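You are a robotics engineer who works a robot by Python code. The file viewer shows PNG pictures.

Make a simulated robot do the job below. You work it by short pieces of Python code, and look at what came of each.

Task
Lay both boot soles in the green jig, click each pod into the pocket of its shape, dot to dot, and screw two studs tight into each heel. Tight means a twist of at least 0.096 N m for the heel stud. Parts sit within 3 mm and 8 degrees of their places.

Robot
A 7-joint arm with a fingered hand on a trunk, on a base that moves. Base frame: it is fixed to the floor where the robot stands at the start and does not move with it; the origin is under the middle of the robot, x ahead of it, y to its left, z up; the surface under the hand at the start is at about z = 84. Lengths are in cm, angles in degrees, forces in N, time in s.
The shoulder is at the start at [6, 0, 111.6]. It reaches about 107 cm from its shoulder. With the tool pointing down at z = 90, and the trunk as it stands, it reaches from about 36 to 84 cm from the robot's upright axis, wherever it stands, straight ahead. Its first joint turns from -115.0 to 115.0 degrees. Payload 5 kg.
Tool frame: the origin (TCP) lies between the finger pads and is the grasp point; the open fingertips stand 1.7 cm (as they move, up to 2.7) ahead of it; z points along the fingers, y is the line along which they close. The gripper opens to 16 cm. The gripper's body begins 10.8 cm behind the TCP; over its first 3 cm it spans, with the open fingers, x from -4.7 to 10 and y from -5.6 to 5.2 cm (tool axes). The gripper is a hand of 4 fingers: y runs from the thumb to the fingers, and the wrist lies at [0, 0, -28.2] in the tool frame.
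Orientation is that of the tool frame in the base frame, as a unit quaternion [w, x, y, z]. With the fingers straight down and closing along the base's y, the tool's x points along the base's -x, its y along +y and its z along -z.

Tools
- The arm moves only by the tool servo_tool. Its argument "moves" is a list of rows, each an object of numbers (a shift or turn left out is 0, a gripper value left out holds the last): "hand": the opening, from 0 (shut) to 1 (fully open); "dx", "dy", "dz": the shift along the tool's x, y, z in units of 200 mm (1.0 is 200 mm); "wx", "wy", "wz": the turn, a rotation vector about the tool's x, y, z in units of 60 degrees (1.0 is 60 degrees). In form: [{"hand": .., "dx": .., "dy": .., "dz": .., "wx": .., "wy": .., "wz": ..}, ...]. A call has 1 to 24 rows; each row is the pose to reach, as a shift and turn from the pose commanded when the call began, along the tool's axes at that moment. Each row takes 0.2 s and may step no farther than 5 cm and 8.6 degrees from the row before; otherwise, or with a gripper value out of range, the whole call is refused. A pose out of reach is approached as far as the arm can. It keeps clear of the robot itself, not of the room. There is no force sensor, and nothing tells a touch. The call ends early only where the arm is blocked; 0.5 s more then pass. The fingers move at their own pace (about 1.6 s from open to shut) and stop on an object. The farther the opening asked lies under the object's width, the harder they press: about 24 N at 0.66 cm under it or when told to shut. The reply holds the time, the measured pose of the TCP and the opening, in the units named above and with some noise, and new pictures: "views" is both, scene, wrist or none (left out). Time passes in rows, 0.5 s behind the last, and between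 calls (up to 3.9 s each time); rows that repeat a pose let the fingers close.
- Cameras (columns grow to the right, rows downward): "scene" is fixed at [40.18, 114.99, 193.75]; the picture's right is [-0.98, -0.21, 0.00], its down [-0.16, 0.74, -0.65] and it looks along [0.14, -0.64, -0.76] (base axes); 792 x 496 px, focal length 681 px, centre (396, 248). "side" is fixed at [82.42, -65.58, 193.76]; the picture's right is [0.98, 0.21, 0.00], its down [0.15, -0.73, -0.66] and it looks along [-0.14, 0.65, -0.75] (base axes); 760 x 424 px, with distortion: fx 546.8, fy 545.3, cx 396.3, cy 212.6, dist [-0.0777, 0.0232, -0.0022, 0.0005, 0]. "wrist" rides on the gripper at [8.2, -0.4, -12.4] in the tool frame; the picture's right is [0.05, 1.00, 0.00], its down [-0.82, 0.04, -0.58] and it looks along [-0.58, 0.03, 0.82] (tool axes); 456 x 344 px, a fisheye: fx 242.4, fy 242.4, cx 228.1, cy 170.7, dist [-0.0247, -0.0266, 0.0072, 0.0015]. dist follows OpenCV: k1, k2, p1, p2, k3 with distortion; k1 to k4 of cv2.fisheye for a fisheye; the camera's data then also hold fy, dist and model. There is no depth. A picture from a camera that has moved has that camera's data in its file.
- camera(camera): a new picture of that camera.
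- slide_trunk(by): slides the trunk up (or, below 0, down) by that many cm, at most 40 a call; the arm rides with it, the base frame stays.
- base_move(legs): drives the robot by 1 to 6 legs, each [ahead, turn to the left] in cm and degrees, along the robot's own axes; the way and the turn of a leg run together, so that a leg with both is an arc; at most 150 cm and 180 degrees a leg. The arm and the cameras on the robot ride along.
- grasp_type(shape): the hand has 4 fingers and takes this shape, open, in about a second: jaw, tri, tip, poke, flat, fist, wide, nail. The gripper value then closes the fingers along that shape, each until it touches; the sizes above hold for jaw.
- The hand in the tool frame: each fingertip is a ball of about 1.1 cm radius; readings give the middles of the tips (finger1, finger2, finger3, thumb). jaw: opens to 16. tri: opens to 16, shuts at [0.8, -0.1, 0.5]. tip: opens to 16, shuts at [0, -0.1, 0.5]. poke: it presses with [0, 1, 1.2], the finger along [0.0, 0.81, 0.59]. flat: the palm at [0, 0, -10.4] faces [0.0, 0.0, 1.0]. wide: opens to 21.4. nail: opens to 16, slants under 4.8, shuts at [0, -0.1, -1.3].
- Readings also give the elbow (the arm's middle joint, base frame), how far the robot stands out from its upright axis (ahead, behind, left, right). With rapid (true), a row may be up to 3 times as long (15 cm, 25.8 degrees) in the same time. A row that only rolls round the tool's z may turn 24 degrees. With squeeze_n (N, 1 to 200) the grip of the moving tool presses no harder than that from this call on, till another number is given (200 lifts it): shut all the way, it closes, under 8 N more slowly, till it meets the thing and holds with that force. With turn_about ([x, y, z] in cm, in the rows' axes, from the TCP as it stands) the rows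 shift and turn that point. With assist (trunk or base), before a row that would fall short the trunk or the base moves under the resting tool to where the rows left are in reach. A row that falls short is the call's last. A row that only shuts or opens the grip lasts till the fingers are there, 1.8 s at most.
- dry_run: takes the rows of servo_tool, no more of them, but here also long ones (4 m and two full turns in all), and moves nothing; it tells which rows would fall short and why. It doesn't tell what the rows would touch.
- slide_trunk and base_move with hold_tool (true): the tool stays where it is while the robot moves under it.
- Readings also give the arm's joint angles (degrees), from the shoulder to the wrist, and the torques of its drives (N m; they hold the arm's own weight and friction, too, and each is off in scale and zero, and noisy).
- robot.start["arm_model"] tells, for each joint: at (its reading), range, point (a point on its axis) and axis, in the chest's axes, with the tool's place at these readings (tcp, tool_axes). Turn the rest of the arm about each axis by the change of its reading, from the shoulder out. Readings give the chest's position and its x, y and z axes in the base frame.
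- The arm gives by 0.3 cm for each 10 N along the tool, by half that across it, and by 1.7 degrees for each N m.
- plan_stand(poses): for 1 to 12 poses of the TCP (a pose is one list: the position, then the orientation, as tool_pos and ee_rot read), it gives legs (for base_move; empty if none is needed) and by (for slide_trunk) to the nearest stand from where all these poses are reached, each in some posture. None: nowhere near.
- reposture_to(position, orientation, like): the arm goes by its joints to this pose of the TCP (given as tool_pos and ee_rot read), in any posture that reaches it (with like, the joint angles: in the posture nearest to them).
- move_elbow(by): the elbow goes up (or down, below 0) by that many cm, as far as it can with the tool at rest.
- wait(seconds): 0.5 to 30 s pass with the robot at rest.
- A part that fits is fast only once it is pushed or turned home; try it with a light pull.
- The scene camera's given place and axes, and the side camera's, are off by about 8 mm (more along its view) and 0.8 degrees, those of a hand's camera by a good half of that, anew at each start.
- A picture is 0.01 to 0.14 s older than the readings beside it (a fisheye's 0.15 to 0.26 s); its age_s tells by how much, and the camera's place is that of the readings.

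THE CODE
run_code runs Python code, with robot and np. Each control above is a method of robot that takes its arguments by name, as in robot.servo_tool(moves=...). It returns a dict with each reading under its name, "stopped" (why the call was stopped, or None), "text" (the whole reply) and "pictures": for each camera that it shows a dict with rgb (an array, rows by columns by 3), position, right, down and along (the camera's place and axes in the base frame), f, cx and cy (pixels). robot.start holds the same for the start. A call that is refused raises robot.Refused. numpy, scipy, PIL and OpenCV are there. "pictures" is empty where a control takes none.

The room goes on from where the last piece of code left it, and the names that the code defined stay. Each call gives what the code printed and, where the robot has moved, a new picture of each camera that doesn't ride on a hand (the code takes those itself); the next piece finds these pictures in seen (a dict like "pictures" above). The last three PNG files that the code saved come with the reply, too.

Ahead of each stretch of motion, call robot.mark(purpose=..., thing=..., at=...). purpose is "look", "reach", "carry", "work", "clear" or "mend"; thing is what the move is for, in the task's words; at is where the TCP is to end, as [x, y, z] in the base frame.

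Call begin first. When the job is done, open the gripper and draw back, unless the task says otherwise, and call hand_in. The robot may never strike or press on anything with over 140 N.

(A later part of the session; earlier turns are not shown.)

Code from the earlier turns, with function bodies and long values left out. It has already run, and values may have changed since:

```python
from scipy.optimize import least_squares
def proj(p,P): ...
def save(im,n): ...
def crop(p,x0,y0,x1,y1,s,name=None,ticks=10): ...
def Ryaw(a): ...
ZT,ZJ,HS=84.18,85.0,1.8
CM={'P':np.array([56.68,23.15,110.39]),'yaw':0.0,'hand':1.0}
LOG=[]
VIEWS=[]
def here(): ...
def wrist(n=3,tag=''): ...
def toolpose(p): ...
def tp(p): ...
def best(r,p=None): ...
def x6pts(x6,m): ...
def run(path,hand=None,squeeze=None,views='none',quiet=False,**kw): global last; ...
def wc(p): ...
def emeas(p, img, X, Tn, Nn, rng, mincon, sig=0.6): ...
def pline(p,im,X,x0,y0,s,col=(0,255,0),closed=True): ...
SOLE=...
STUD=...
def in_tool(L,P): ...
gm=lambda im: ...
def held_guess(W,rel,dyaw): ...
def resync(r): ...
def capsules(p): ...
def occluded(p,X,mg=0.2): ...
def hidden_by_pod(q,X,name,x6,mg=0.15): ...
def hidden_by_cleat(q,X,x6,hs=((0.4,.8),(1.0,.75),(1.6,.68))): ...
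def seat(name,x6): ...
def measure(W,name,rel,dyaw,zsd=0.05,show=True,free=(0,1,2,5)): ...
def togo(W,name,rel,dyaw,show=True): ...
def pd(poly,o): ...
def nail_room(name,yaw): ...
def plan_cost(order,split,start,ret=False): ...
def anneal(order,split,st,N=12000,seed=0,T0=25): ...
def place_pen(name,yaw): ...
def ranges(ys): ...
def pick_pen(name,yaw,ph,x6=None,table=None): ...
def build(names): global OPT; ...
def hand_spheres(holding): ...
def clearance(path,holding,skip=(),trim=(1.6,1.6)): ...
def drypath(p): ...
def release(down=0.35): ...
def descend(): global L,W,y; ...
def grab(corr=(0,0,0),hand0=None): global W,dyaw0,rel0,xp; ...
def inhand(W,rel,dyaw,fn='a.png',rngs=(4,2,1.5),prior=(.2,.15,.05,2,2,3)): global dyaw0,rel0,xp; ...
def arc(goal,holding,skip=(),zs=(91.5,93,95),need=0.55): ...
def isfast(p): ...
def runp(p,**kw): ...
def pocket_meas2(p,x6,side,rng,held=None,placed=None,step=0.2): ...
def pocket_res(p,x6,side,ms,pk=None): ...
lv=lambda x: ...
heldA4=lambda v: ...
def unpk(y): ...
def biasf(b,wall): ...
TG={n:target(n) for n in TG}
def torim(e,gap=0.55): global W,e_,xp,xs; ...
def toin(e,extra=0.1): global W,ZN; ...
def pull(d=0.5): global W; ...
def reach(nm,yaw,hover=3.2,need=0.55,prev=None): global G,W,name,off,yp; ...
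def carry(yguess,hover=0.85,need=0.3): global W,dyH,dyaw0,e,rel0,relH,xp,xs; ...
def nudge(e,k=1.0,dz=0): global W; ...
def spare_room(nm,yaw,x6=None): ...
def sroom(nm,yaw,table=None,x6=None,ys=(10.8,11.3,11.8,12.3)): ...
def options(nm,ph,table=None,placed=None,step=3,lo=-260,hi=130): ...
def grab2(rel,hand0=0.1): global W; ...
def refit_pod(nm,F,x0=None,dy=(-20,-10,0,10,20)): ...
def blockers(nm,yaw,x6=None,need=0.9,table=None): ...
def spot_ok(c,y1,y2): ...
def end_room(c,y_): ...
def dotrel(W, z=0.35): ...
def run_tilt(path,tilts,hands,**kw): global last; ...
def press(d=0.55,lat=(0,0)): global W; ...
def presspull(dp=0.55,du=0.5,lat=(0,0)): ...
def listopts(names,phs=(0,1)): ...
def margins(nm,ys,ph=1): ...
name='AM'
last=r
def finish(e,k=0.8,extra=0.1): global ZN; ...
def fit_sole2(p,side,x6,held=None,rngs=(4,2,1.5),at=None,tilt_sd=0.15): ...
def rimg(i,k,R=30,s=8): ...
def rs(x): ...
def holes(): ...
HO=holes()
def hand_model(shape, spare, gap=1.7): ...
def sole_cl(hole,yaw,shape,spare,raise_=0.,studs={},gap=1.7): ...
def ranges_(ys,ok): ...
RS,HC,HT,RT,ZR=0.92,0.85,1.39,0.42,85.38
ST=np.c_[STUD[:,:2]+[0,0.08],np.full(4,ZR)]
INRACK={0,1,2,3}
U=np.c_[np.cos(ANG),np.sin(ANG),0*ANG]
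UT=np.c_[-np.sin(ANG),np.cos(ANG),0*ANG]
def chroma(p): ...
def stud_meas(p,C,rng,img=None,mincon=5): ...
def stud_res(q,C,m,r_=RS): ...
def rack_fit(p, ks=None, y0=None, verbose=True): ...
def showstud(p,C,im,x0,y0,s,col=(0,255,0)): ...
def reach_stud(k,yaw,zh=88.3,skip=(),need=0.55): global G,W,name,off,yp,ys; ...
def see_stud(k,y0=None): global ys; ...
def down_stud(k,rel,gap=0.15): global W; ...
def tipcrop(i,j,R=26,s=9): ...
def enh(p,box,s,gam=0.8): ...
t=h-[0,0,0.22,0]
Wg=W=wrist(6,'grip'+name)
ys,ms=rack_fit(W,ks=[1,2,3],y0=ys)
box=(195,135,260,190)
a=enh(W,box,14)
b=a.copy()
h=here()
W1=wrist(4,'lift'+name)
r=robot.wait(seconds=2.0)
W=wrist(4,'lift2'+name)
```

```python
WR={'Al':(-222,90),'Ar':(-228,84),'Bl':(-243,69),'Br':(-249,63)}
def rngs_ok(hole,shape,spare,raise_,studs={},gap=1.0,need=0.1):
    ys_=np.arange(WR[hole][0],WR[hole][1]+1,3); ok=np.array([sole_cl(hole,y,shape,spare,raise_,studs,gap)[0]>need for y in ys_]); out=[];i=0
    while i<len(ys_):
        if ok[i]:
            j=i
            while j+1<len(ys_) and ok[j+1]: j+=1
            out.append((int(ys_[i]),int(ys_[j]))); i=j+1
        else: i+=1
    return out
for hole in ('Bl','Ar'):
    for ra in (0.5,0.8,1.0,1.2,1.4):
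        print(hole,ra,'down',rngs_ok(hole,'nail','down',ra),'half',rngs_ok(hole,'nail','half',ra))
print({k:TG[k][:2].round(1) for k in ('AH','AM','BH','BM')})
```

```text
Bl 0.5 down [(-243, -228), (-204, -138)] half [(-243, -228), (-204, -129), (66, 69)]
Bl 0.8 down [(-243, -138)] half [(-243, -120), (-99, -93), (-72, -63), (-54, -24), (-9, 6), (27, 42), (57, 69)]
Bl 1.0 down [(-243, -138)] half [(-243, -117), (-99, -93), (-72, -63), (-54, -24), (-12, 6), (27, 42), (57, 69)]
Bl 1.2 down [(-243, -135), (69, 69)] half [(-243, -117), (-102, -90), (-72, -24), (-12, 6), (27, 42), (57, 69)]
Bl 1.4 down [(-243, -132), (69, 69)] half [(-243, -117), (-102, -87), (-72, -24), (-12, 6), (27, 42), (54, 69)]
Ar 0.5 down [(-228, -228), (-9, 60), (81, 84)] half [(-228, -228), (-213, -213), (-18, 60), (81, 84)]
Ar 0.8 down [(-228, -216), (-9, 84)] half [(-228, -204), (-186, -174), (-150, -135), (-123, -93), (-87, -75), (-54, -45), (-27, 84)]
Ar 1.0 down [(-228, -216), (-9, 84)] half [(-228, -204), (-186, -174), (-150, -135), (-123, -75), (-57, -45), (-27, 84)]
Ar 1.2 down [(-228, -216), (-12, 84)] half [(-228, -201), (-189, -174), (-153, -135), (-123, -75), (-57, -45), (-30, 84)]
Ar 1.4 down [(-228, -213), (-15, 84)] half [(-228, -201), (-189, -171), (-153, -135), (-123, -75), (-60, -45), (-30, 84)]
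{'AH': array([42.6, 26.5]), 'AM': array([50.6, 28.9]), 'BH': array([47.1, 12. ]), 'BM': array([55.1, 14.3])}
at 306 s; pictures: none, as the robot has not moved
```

```python
def stud_in_hand(W,rel,show=True):
    # x,y of the held stud in the tool frame, from the cone's near edge; z is kept
    P,R=toolpose(W); q=wc(W); rel=np.array(rel,float)
    for rng in (2.5,1.5):
        C=P+R@rel; m=stud_meas(W,C,rng); v=(q['position']-C)[:2]; k=(U[m[0],:2]@v/np.linalg.norm(v))>0.35; m=tuple(a[k] for a in m)
        if len(m[0])<6: print('few edges'); return rel
        s=least_squares(lambda y:np.r_[stud_res(q,P+R@np.r_[y,rel[2]],m)+0.1,(y-rel[:2])/0.3*0.4],rel[:2],loss='soft_l1',f_scale=0.5); rel[:2]=s.x
    print('stud in hand',rel.round(2),len(m[0]),np.abs(s.fun[:-2]).mean().round(2)); return rel
for p_ in (VIEWS[-4],Wg,W1,W): relS=stud_in_hand(p_,[0.02,-0.12,0.47])
def carry_stud(k,hole,yaw,hov=1.5):
    global STUD,W,HOLE
    HOLE=hole; INRACK.discard(k); STUD=np.array([ST[j]+[0,0,1.4] for j in INRACK]).reshape(-1,3)
    g=np.r_[HO[hole]+[0,0,hov]-Ryaw(yaw)@relS,yaw]; h=here()
    pre=[h+[0,0,0.7,0],h+[0,0,1.7,0]]; sv=CM['P'].copy(); CM['P']=pre[-1][:3].copy()
    p,cl=arc(g,True); CM['P']=sv; p=np.vstack([pre,p]); assert cl[0]>0.3 and drypath(p)
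    robot.mark(purpose='carry',thing='heel stud',at=list(g[:3]-[0,0,hov-0.5]))
    r=runp(p); W=wrist(4,'hov'+name); return r
r=carry_stud(0,'Bl',-141.)
save(crop(gm(W['rgb']),120,70,340,230,6,ticks=10),'a.png')
```

```text
stud in hand [ 0.03 -0.06  0.47] 20 0.08
stud in hand [ 0.03 -0.18  0.47] 18 0.08
stud in hand [ 0.04 -0.19  0.47] 16 0.13
stud in hand [ 0.04 -0.15  0.47] 19 0.26
path rows 11 clearance (1.55, 'BH', [50.0, 15.7, 88.5, -141.0])
t 309.3 cmd [49.96 15.71 88.46] -141.0 meas-cmd [ 0.14 -0.09  0.02] -0.21 tilt [ 0.15 -0.07] grip 0.93 J [-7.5, 17.3, -37.1, 134.7, 9.2, 38.0, 32.9]
at 309 s; pictures: scene, side, a.png
```

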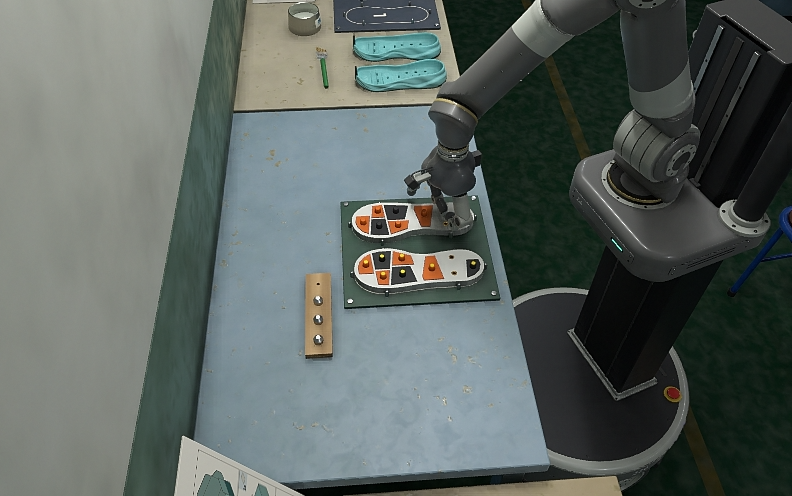

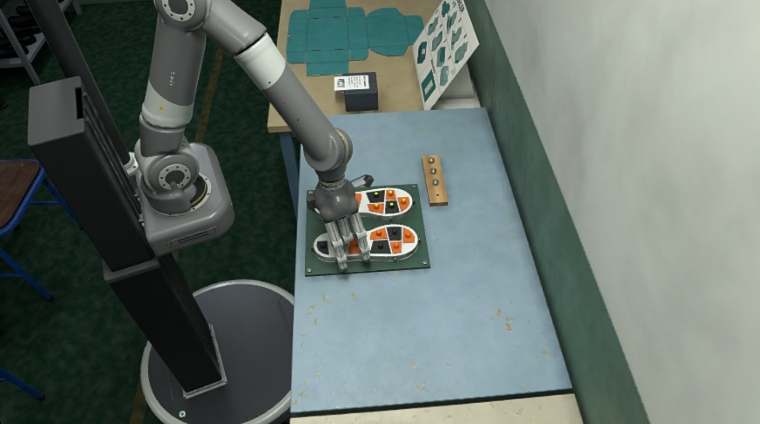

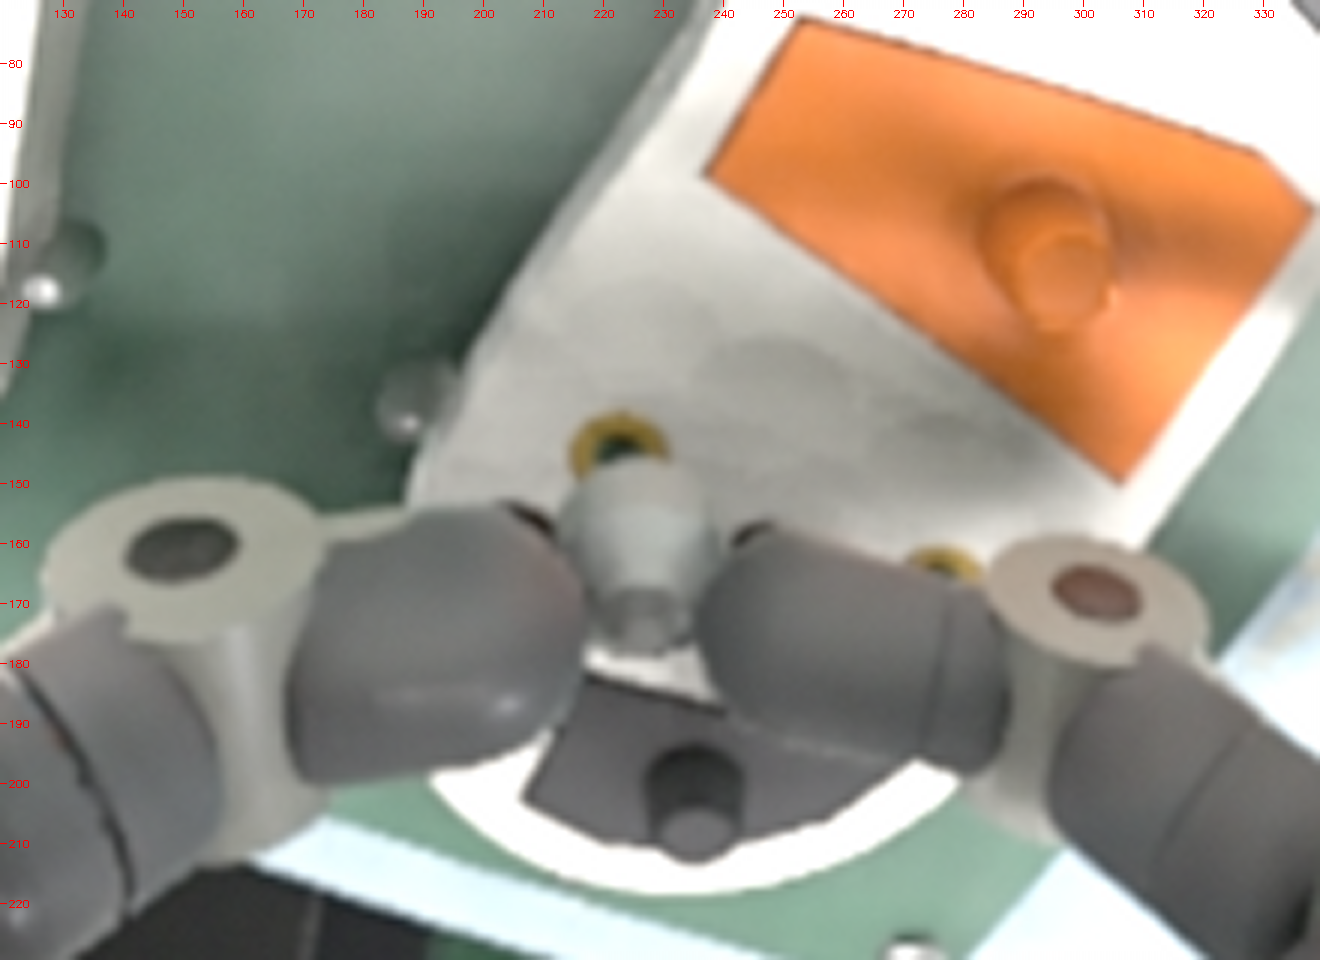

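```python
def ring_fit(W,P,rng=3,r_=0.55,hide=None):
    q=wc(W); im=W['rgb'].astype(np.float32); img=-(im[...,0]-im[...,2])/(im[...,0]+im[...,2]+40)*250; P=np.array(P,float)
    for rg in (rng,2,1.2):
        X=P+r_*U; u,n,ok,sc,st=emeas(q,img,X,UT,U,rg,6,sig=0.7); ok&=~occluded(W,X,0.15)
        if hide is not None: ok&=~hide(X)
        if ok.sum()<8: return None
        s=least_squares(lambda y:np.r_[np.sum((proj(q,np.r_[y[:2],P[2]]+r_*U[ok])-u[ok])*n[ok],1)+y[2],y[2]/0.3*0.5],np.r_[P[:2],0],loss='soft_l1',f_scale=0.4); P[:2]=s.x[:2]
    print('  ring',P.round(2),ok.sum(),np.abs(s.fun[:-1]).mean().round(2),'bias',s.x[2].round(2)); return P
def hide_by_stud(W,C):
    o=wc(W)['position']
    def h(X):
        out=np.zeros(len(X),bool)
        for z,r_ in((0,RS),(HC/2,RS),(HC,RS),(HT,RT)):
            t=(C[2]+z-o[2])/(X[:,2]-o[2]); out|=np.linalg.norm(o[:2]+(X[:,:2]-o[:2])*t[:,None]-C[:2],axis=1)<r_+0.1
        return out
    return h
def hole_togo(W,hole,ring=True):
    side=hole[0]; P,R=toolpose(W); C=P+R@relS
    xs,inf=fit_sole2(W,side,SOLE[side],held=None,at='M'); H=x6pts(xs,[-0.02,2.09 if hole[1]=='l' else -2.09,HS])
    print('sole',inf,xs.round(2),'hole',H.round(2),'to go',(H-C).round(2),'track',(best(last,W)-CM['P']).round(2),'J2',last['joint torques'][1])
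    Hr=ring_fit(W,H,hide=hide_by_stud(W,C)) if ring else None
    if Hr is not None: print('  by ring: to go',(Hr-C).round(2),'tool',((Hr-C)@R).round(2))
    box=(195,128,260,190); a=enh(W,box,11); b=a.copy(); showstud(wc(W),C,b,box[0],box[1],11); pline(wc(W),b,H+0.55*U,box[0],box[1],11,(255,0,255))
    if Hr is not None: pline(wc(W),b,Hr+0.55*U,box[0],box[1],11,(255,0,0))
    save(np.hstack([a,b]),'a.png'); return H-C,(None if Hr is None else Hr-C)
relS=np.array([0.04,-0.15,0.47])
eS,eR=hole_togo(W,'Bl')
```

```text
sole {'n': 234, 'res': 0.12, 'b': -0.0} [50.25 13.94 84.64  0.03  0.06 16.77] hole [49.63 15.93 86.44] to go [-0.12  0.17 -1.58] track [-0.02 -0.11  0.03] J2 -16.47
  ring [49.63 15.94 86.44] 32 0.06 bias -0.22
  by ring: to go [-0.11  0.18 -1.58] tool [ 0.03 -0.21  1.58]
at 309 s; pictures: a.png
```

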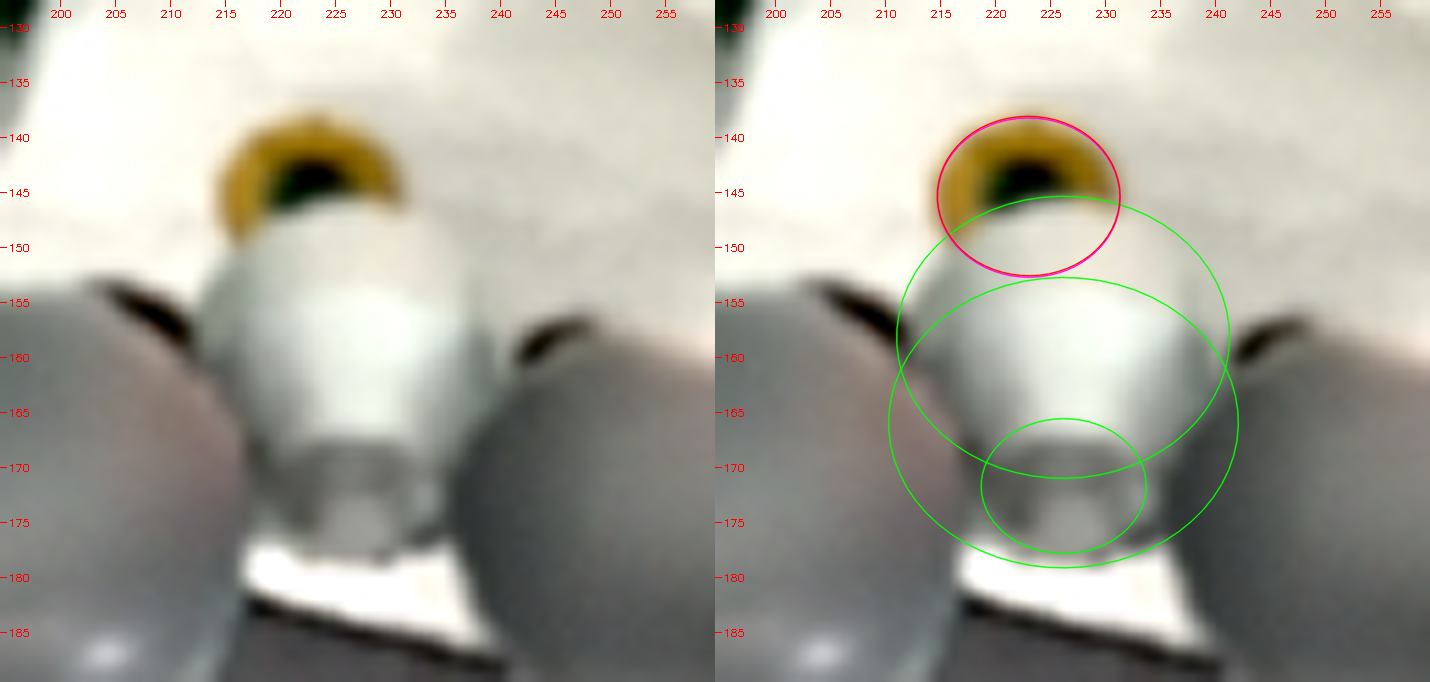

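```python
relS=np.array([0.04,-0.125,0.47]); e=eR+Ryaw(CM['yaw'])@[0,-0.025,0]
h=here(); t=h+np.r_[e[:2]*0.9,e[2]+1.1,0]; r=run([h+(t-h)*[1,1,.6,1],t]); W=wrist(4,'rim'+name); eS,eR=hole_togo(W,'Bl')
```

```text
t 310.0 cmd [49.85 15.89 87.97] -141.0 meas-cmd [-0.02  0.   -0.01] -0.1 tilt [ 0.15 -0.07] grip 0.93 J [-7.5, 18.0, -36.4, 134.9, 10.3, 37.1, 32.9] 
sole {'n': 249, 'res': 0.12, 'b': 0.01} [50.46 13.88 84.57  0.01  0.08 16.85] hole [49.84 15.87 86.37] to go [ 0.06 -0.13 -1.09] track [-0.03  0.02 -0.03] J2 -16.74
  ring [49.86 15.88 86.37] 17 0.16 bias 0.11
  by ring: to go [ 0.08 -0.12 -1.09] tool [-0.01  0.14  1.09]
at 310 s; pictures: scene, side, a.png
```

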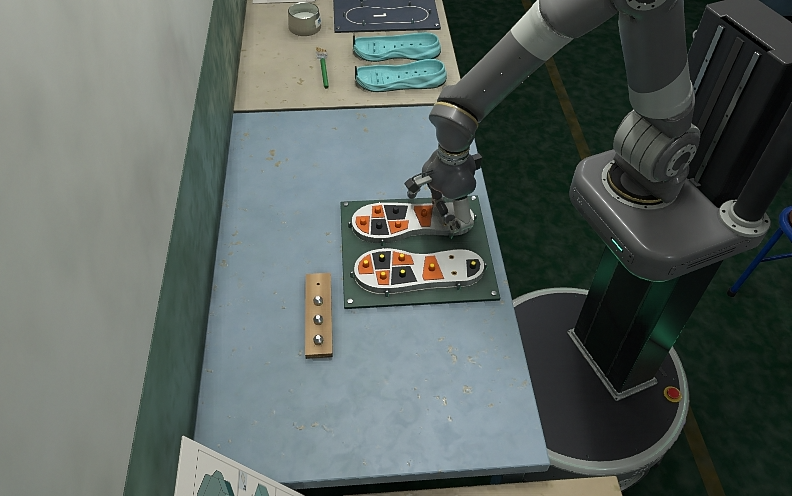

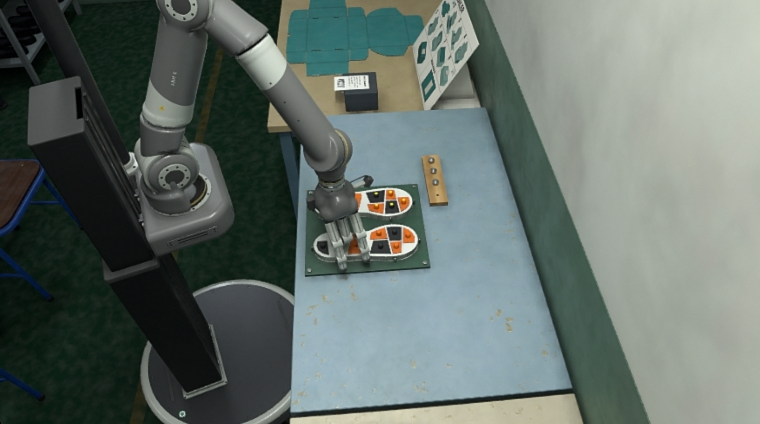

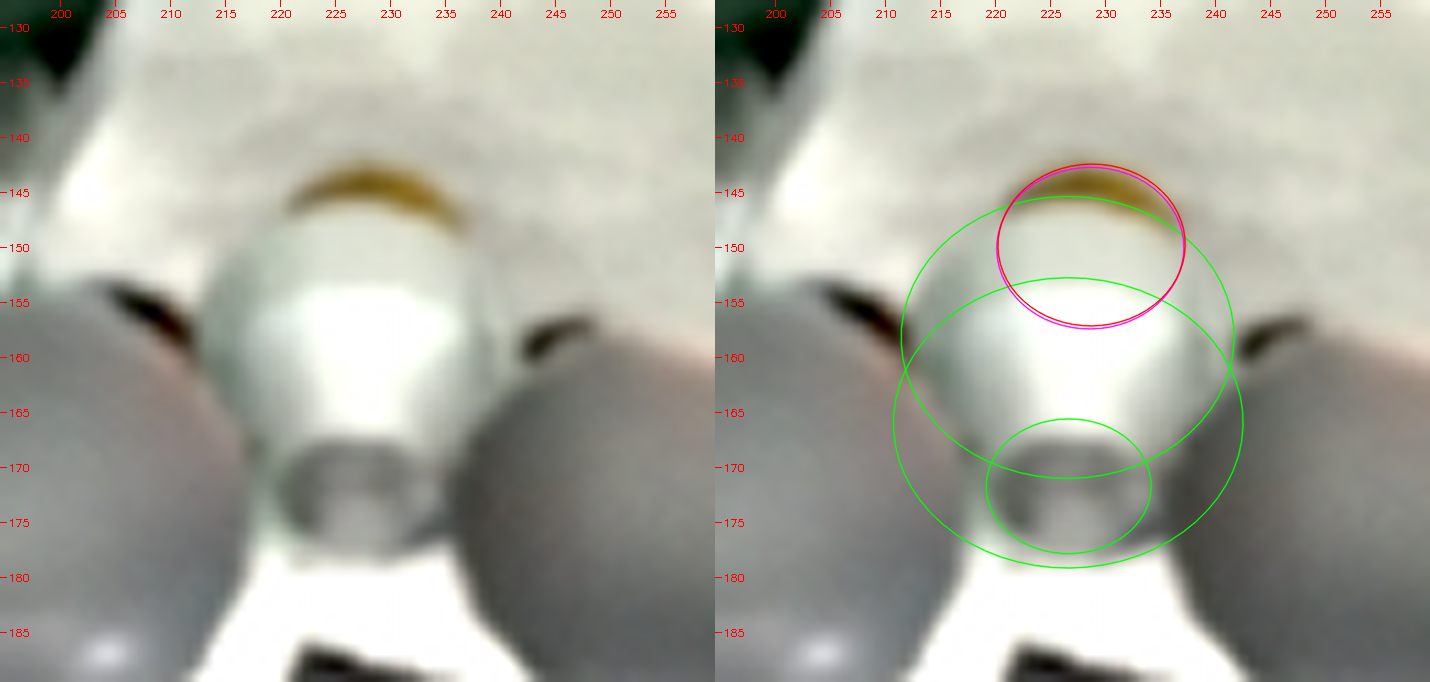

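```python
e=(eS+eR)/2; h=here(); t=h+np.r_[e[:2]*0.6,-0.25,0]; r=run([t]); W=wrist(4,'rim2'+name); eS,eR=hole_togo(W,'Bl')
```

```text
t 310.7 cmd [49.89 15.81 87.72] -141.0 meas-cmd [ 0.04 -0.01 -0.01] -0.1 tilt [ 0.15 -0.07] grip 0.93 J [-7.0, 18.2, -36.2, 134.9, 10.9, 36.8, 32.5] 
sole {'n': 251, 'res': 0.13, 'b': 0.02} [50.46 13.89 84.81 -0.01 -0.05 16.86] hole [49.83 15.88 86.61] to go [ 0.01 -0.06 -0.72] track [0.01 0.01 0.06] J2 -15.96
at 311 s; pictures: scene, side, a.png
```

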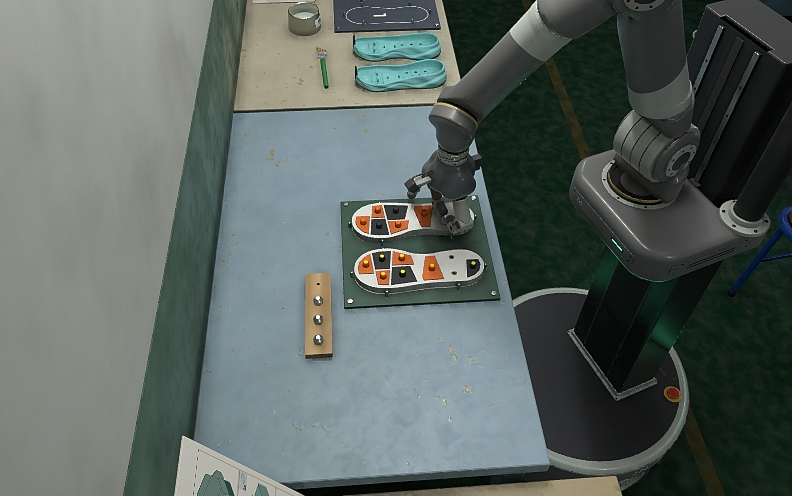

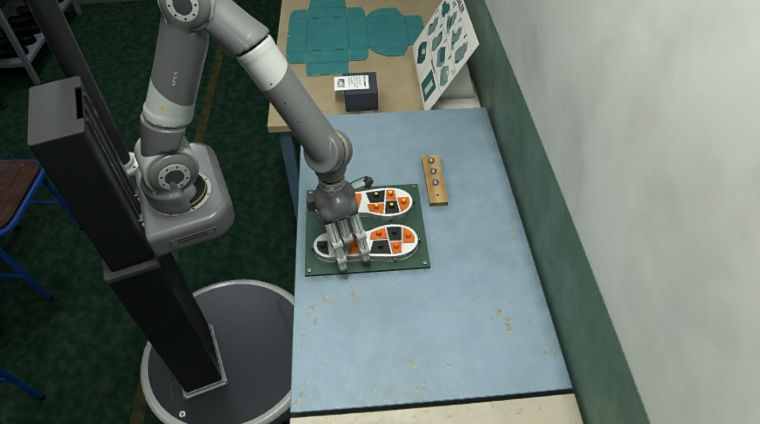

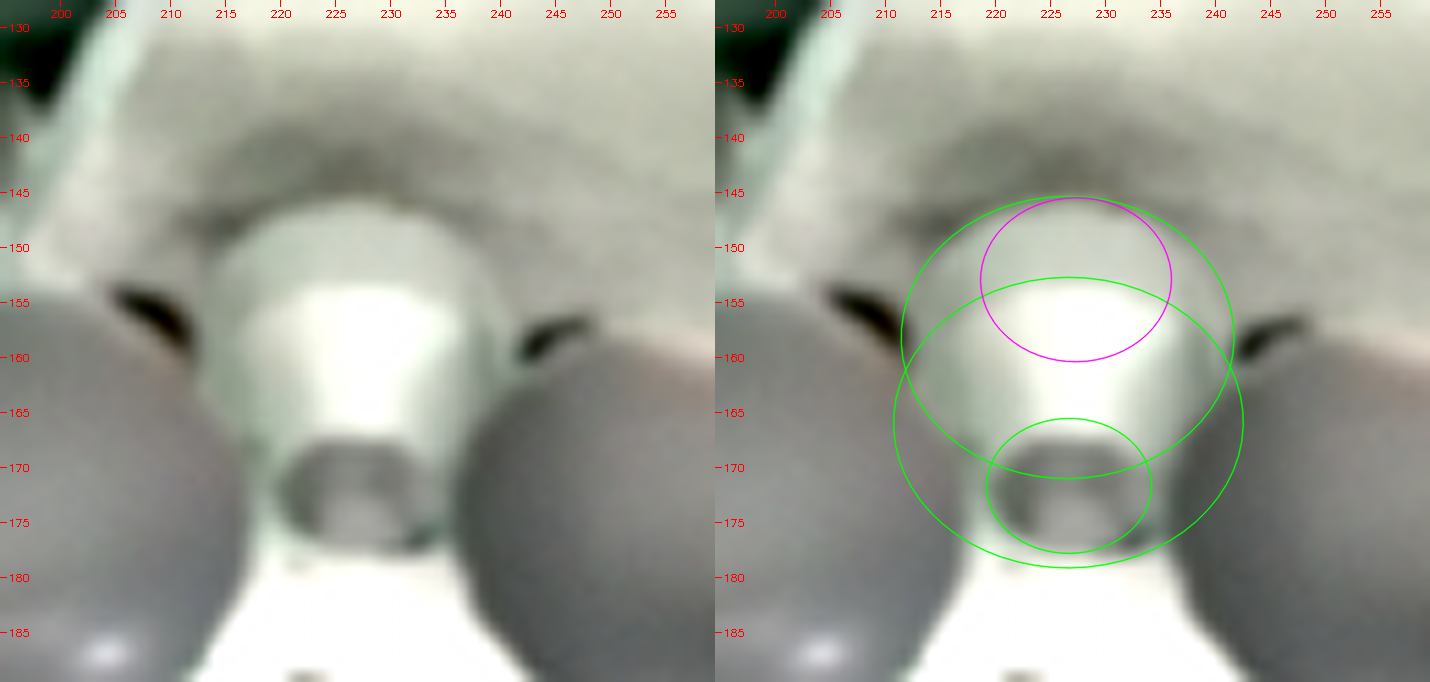

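```python
robot.mark(purpose='work',thing='heel stud',at=list(CM['P']-[0,0,0.5]))
e=eS; h=here(); t=h+np.r_[e[:2]*0.5,-0.25,0]; r=run([t]); W=wrist(4,'in'+name); eS,eR=hole_togo(W,'Bl',ring=False); print(r['joint torques'],r['fingertips'])
```

```text
t 311.3 cmd [49.89 15.78 87.47] -141.0 meas-cmd [0.18 0.05 0.03] -0.1 tilt [ 0.15 -0.07] grip 0.95 J [-6.6, 18.7, -35.8, 135.0, 11.6, 36.2, 32.0] 
sole {'n': 256, 'res': 0.14, 'b': 0.03} [50.29 13.92 84.66  0.01 -0.02 16.73] hole [49.66 15.91 86.46] to go [-0.   -0.08 -0.57] track [-0.    0.05  0.02] J2 -15.96
[1.45, -15.96, -1.41, -7.24, 0.22, -0.1, -0.02] [[2.99, 9.96, 0.19], [0.02, 1.47, -1.12], [-3.06, 10.04, 0.24], [-0.02, -1.85, -1.39]]
at 311 s; pictures: scene, side, a.png
```

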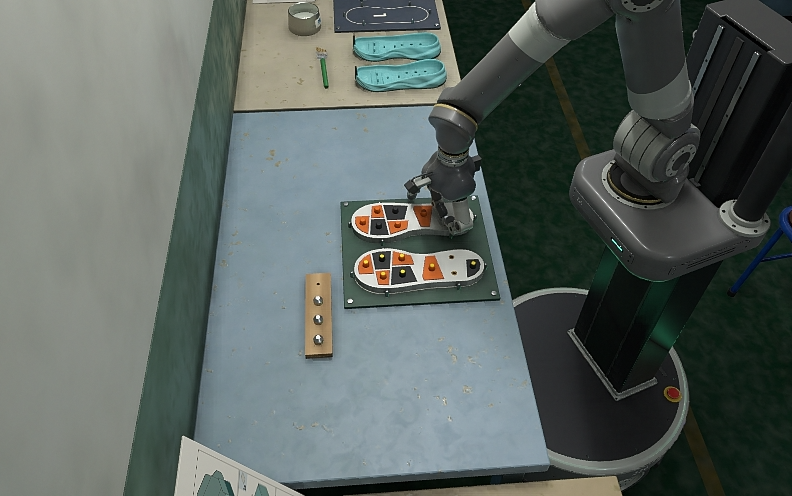

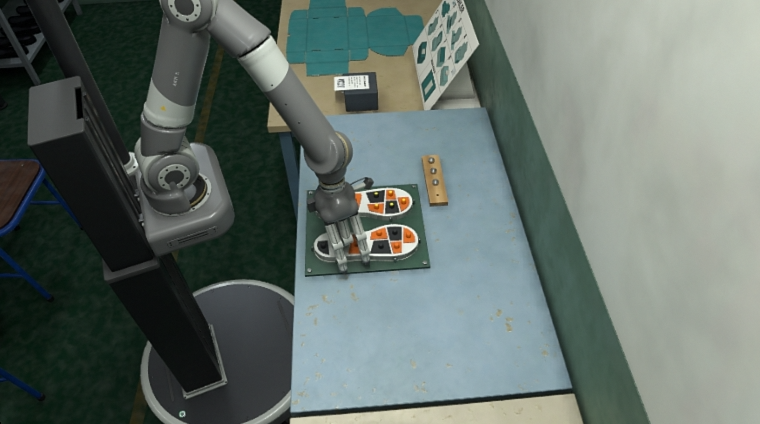

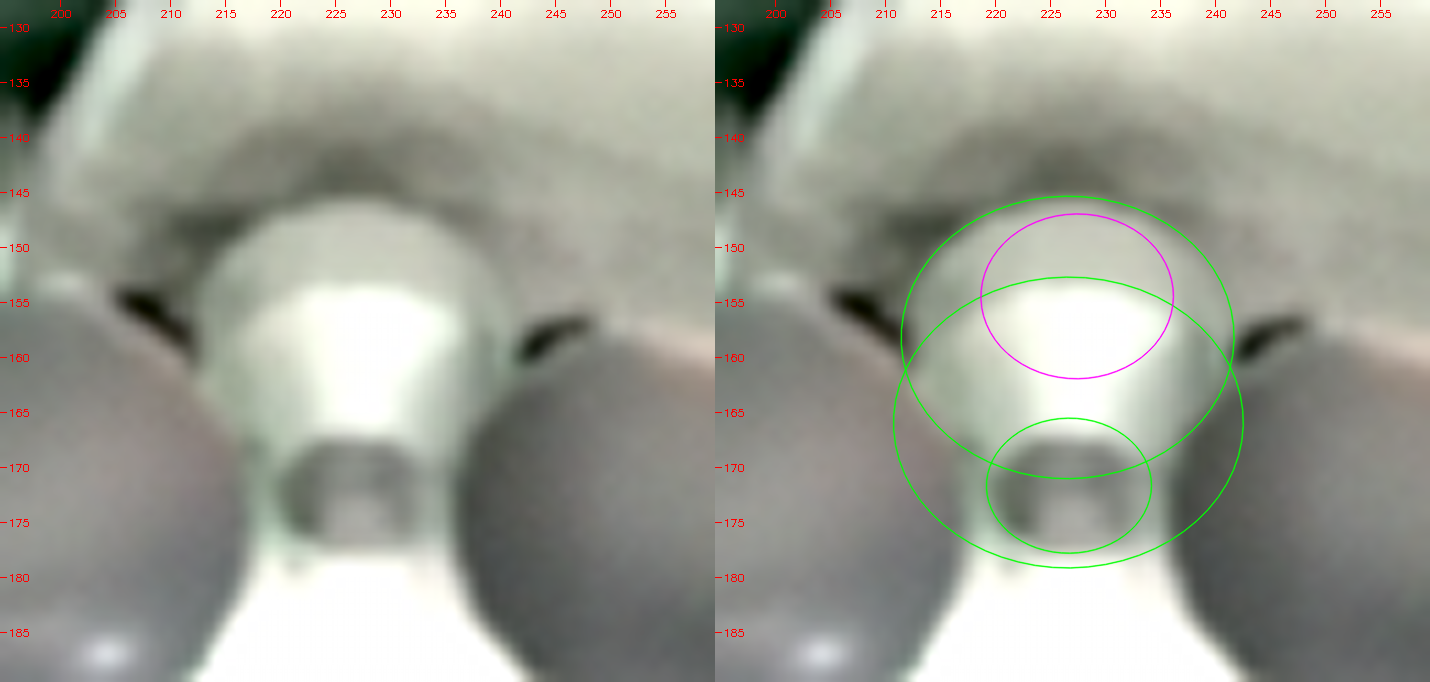

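```python
e=eS; h=here(); t=h+np.r_[e[:2]*0.6,-0.25,0]; r=run([t]); W=wrist(4,'in2'+name); eS,eR=hole_togo(W,'Bl',ring=False); print(r['joint torques'],r['fingertips'])
```

```text
t 311.6 cmd [49.89 15.73 87.22] -141.0 meas-cmd [0.22 0.04 0.2 ] -0.1 tilt [ 0.15 -0.07] grip 0.94 J [-6.3, 18.9, -35.6, 135.0, 11.9, 36.1, 31.7] 
sole {'n': 249, 'res': 0.14, 'b': 0.03} [50.32 13.94 84.58  0.01  0.12 16.65] hole [49.7  15.93 86.38] to go [ 0.07 -0.01 -0.4 ] track [-0.01  0.05  0.12] J2 -14.89
[1.78, -14.89, -1.97, -6.08, 0.22, -0.47, 0.1] [[2.99, 9.96, 0.19], [-0.02, 1.54, -1.24], [-3.06, 10.04, 0.24], [-0.02, -1.85, -1.39]]
at 312 s; pictures: scene, side, a.png
```

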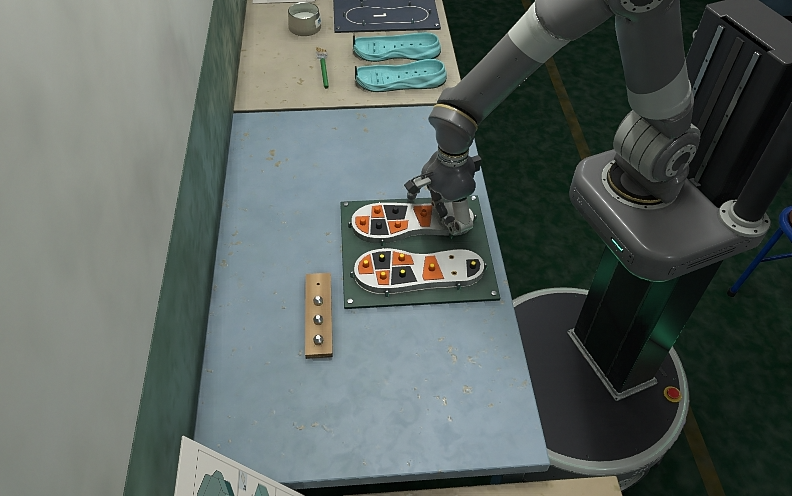

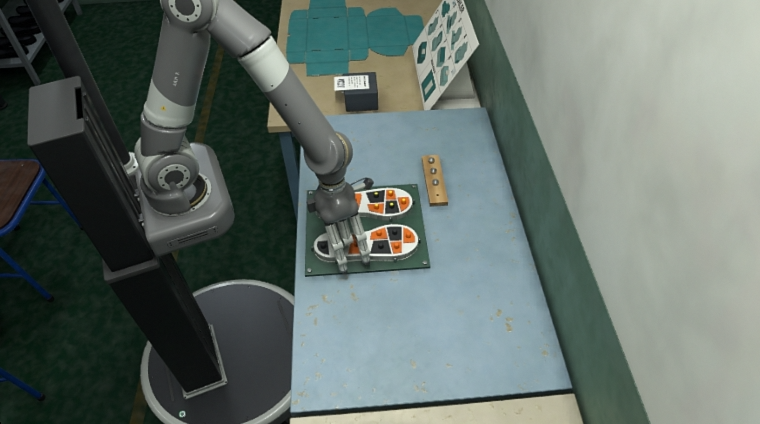

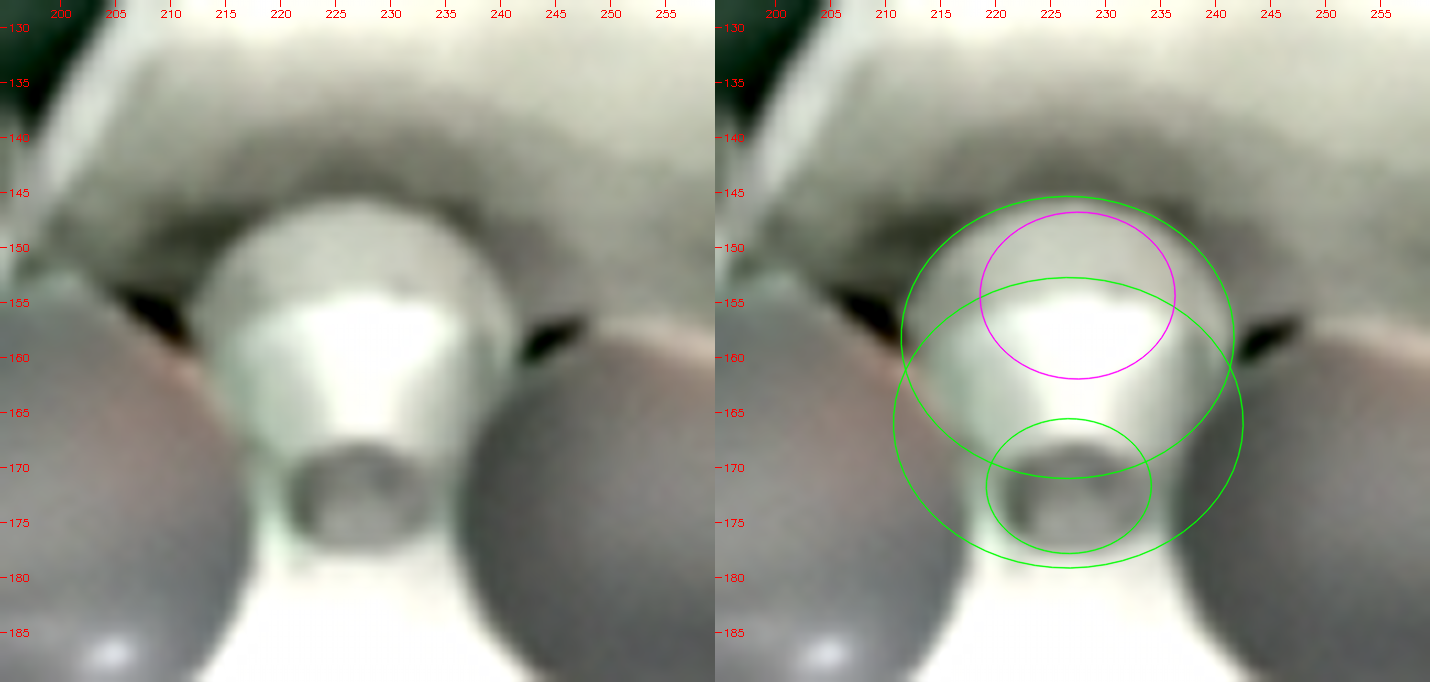

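```python
def turnpath(y1,dz,rel,step=8.0,dxy=(0,0)):
    h=here(); C=h[:3]+Ryaw(h[3])@np.r_[rel[:2],0]; n=int(np.ceil(abs(y1-h[3])/step)); out=[]
    for i in range(1,n+1):
        f=i/n; y=h[3]+(y1-h[3])*f; out.append(np.r_[C+[dxy[0]*f,dxy[1]*f,dz*f]-Ryaw(y)@np.r_[rel[:2],0],y])
    return np.array(out)
p=turnpath(-239.,-0.08,relS); print(len(p),drypath(p))
Wb=W; r=run(p); print(r['joint torques'],r['fingertips']); W=wrist(4,'turn'+name); eS,eR=hole_togo(W,'Bl',ring=False)
save(crop(gm(W['rgb']),120,70,340,230,5,ticks=10),'b.png')
```

```text
13 True
t 314.6 cmd [49.71 15.82 87.14] -239.0 meas-cmd [0.07 0.05 0.23] 0.02 tilt [-0.06 -0.1 ] grip 1.01 J [-28.8, 29.5, -61.7, 135.3, 32.4, 44.7, 107.0] 
[1.06, -13.38, -5.54, -4.69, 0.04, 0.08, 0.04] [[2.99, 9.96, 0.19], [-0.02, 1.54, -1.24], [-3.06, 10.04, 0.24], [-0.02, -1.85, -1.39]]
sole {'n': 402, 'res': 0.15, 'b': 0.06} [50.24 13.86 84.73  0.02  0.09 15.36] hole [49.67 15.87 86.53] to go [-0.02 -0.05 -0.28] track [-0.02  0.01  0.16] J2 -13.38
at 315 s; pictures: scene, side, a.png, b.png
```

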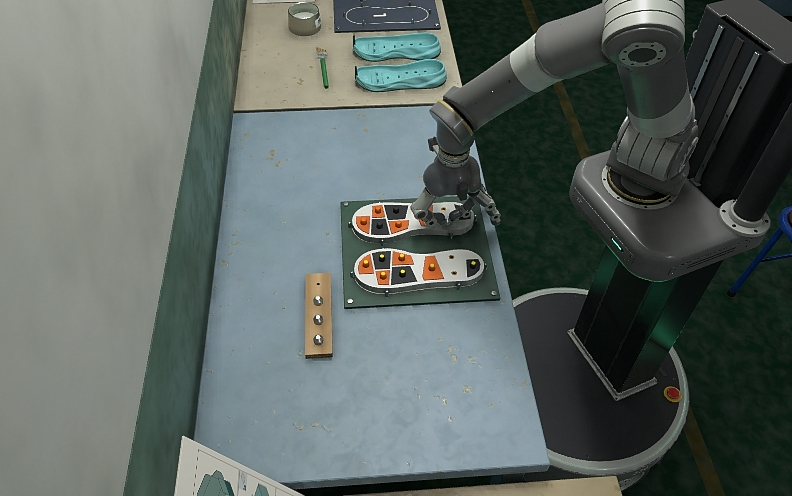

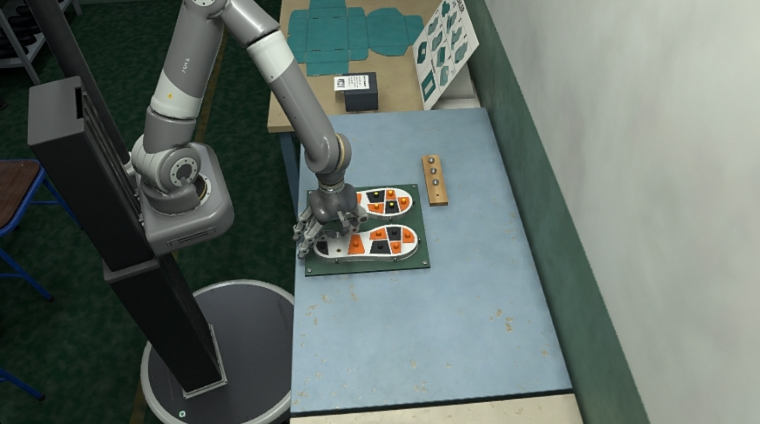

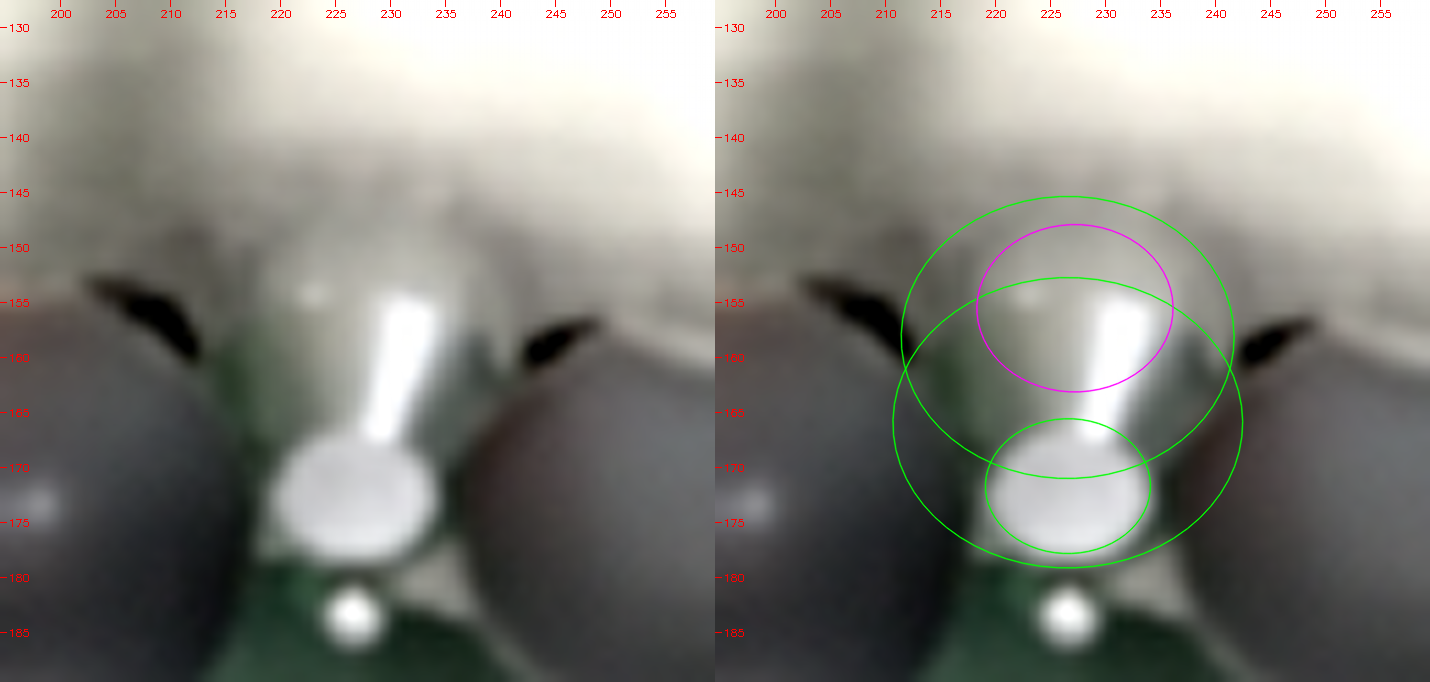

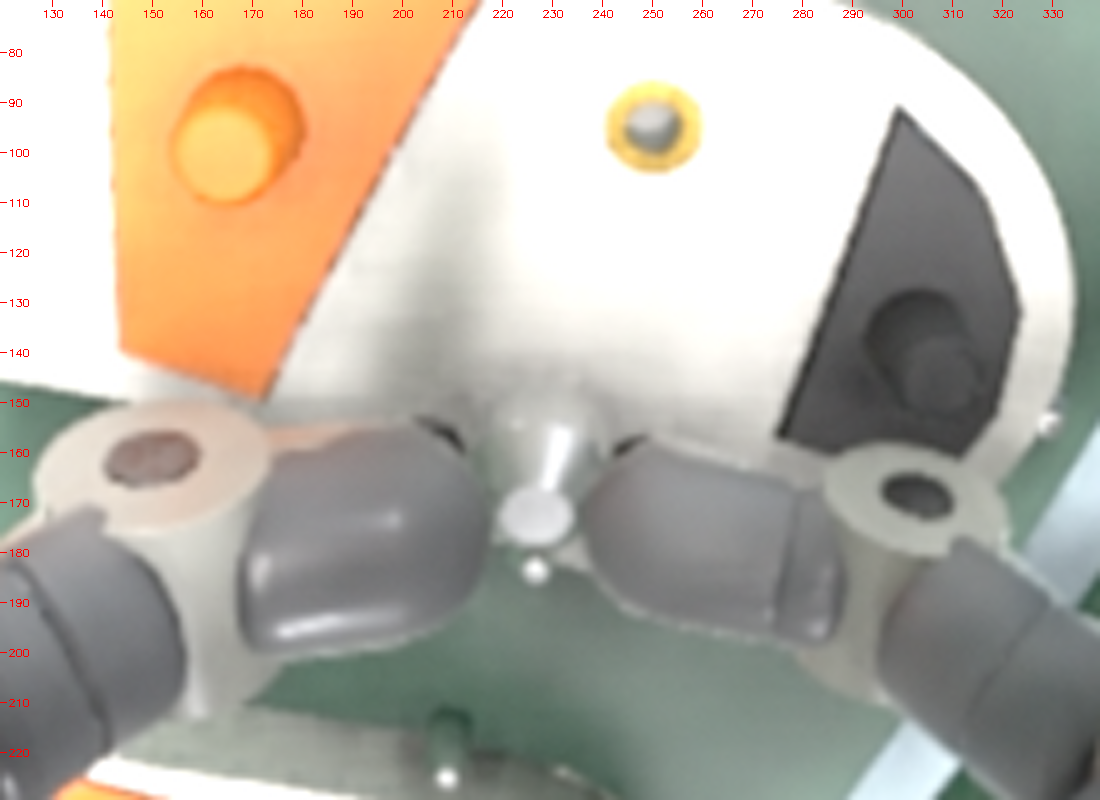

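```python
T=[];pj=None
for P_,y_,r_ in LOG:
    j=r_['joint angles'][6]; T.append((0 if pj is None else j-pj,r_['joint torques'][6],r_['joint angles'][5])); pj=j
T=np.array(T)
for nm,k in (('pos big',T[:,0]>5),('neg big',T[:,0]<-5),('small',np.abs(T[:,0])<=5),('none',np.abs(T[:,0])<=0.05)):
    print(nm,k.sum(),T[k,1].mean().round(3),T[k,1].std().round(3))
print(np.round(T[-40:,:2],2).tolist())
print(last['text'])
for hole in ('Bl',):
  for sp in ('up','half','down'):
    for ra in (0.05,0.15,0.3): print(hole,sp,ra,rngs_ok(hole,'tip',sp,ra,gap=1.3,need=0.05), round(min(sole_cl(hole,y,'tip',sp,ra,{},1.3) for y in range(-240,70,3))[0],2))
```

```text
pos big 21 0.094 0.04
neg big 20 0.128 0.045
small 140 0.09 0.052
none 17 0.091 0.046
[[1.4, -0.02], [-1.1, -0.02], [145.7, 0.13], [-0.5, 0.05], [-0.1, 0.17], [-0.4, 0.0], [-0.1, 0.06], [0.5, 0.12], [-0.3, 0.09], [-87.3, 0.22], [-2.5, 0.06], [1.6, 0.13], [88.5, 0.06], [-1.3, 0.04], [-1.1, 0.08], [-0.6, 0.01], [1.5, 0.19], [-0.5, 0.11], [-123.3, 0.09], [0.6, 0.08], [-0.3, 0.04], [113.2, 0.08], [0.5, 0.02], [-0.5, 0.17], [0.0, 0.09], [0.1, 0.04], [0.0, 0.16], [-17.1, 0.21], [0.7, 0.17], [0.0, 0.11], [-0.1, 0.08], [0.1, 0.05], [0.0, 0.07], [0.0, 0.08], [5.7, 0.12], [0.0, 0.11], [-0.4, 0.01], [-0.5, -0.02], [-0.3, 0.1], [75.3, 0.04]]
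time: 314.6
tool_pos: [49.78, 15.87, 87.37]
ee_rot: [0.001, 0.87, -0.492, 0.0]
grip_width: 1.01
shape: nail
fingertips: [[2.99, 9.96, 0.19], [-0.02, 1.54, -1.24], [-3.06, 10.04, 0.24], [-0.02, -1.85, -1.39]]
joint angles: [-28.8, 29.5, -61.7, 135.3, 32.4, 44.7, 107.0]
joint torques: [1.06, -13.38, -5.54, -4.69, 0.04, 0.08, 0.04]
elbow: [25.38, 26.83, 144.48]
joints allow a turn about the tool's z of: [140.0, -360.0]
trunk travel left (down, up): [-72.5, 26.5]
robot x, y, heading: [8.83, 6.18, 36.1]
stands out: [47.6, 30.2, 34.5, 34.5]
chest position: [8.63, 6.25, 111.68]
chest axes: [[0.8082, 0.5888, 0.0], [-0.5888, 0.8082, 0.0], [0.0, 0.0, 1.0]]
Bl up 0.05 [(-243, 69)] 0.5
Bl up 0.15 [(-243, 69)] 0.59
Bl up 0.3 [(-243, 69)] 0.74
Bl half 0.05 [(-243, 69)] 0.26
Bl half 0.15 [(-243, 69)] 0.36
Bl half 0.3 [(-243, 69)] 0.51
Bl down 0.05 [(-243, -120), (-102, -99), (-69, -66), (-48, 69)] -0.57
Bl down 0.15 [(-243, -120), (-102, -99), (-69, -66), (-48, 69)] -0.47
Bl down 0.3 [(-243, -120), (-105, -99), (-72, -66), (-48, 69)] -0.32
at 315 s; pictures: none, as the robot has not moved
```

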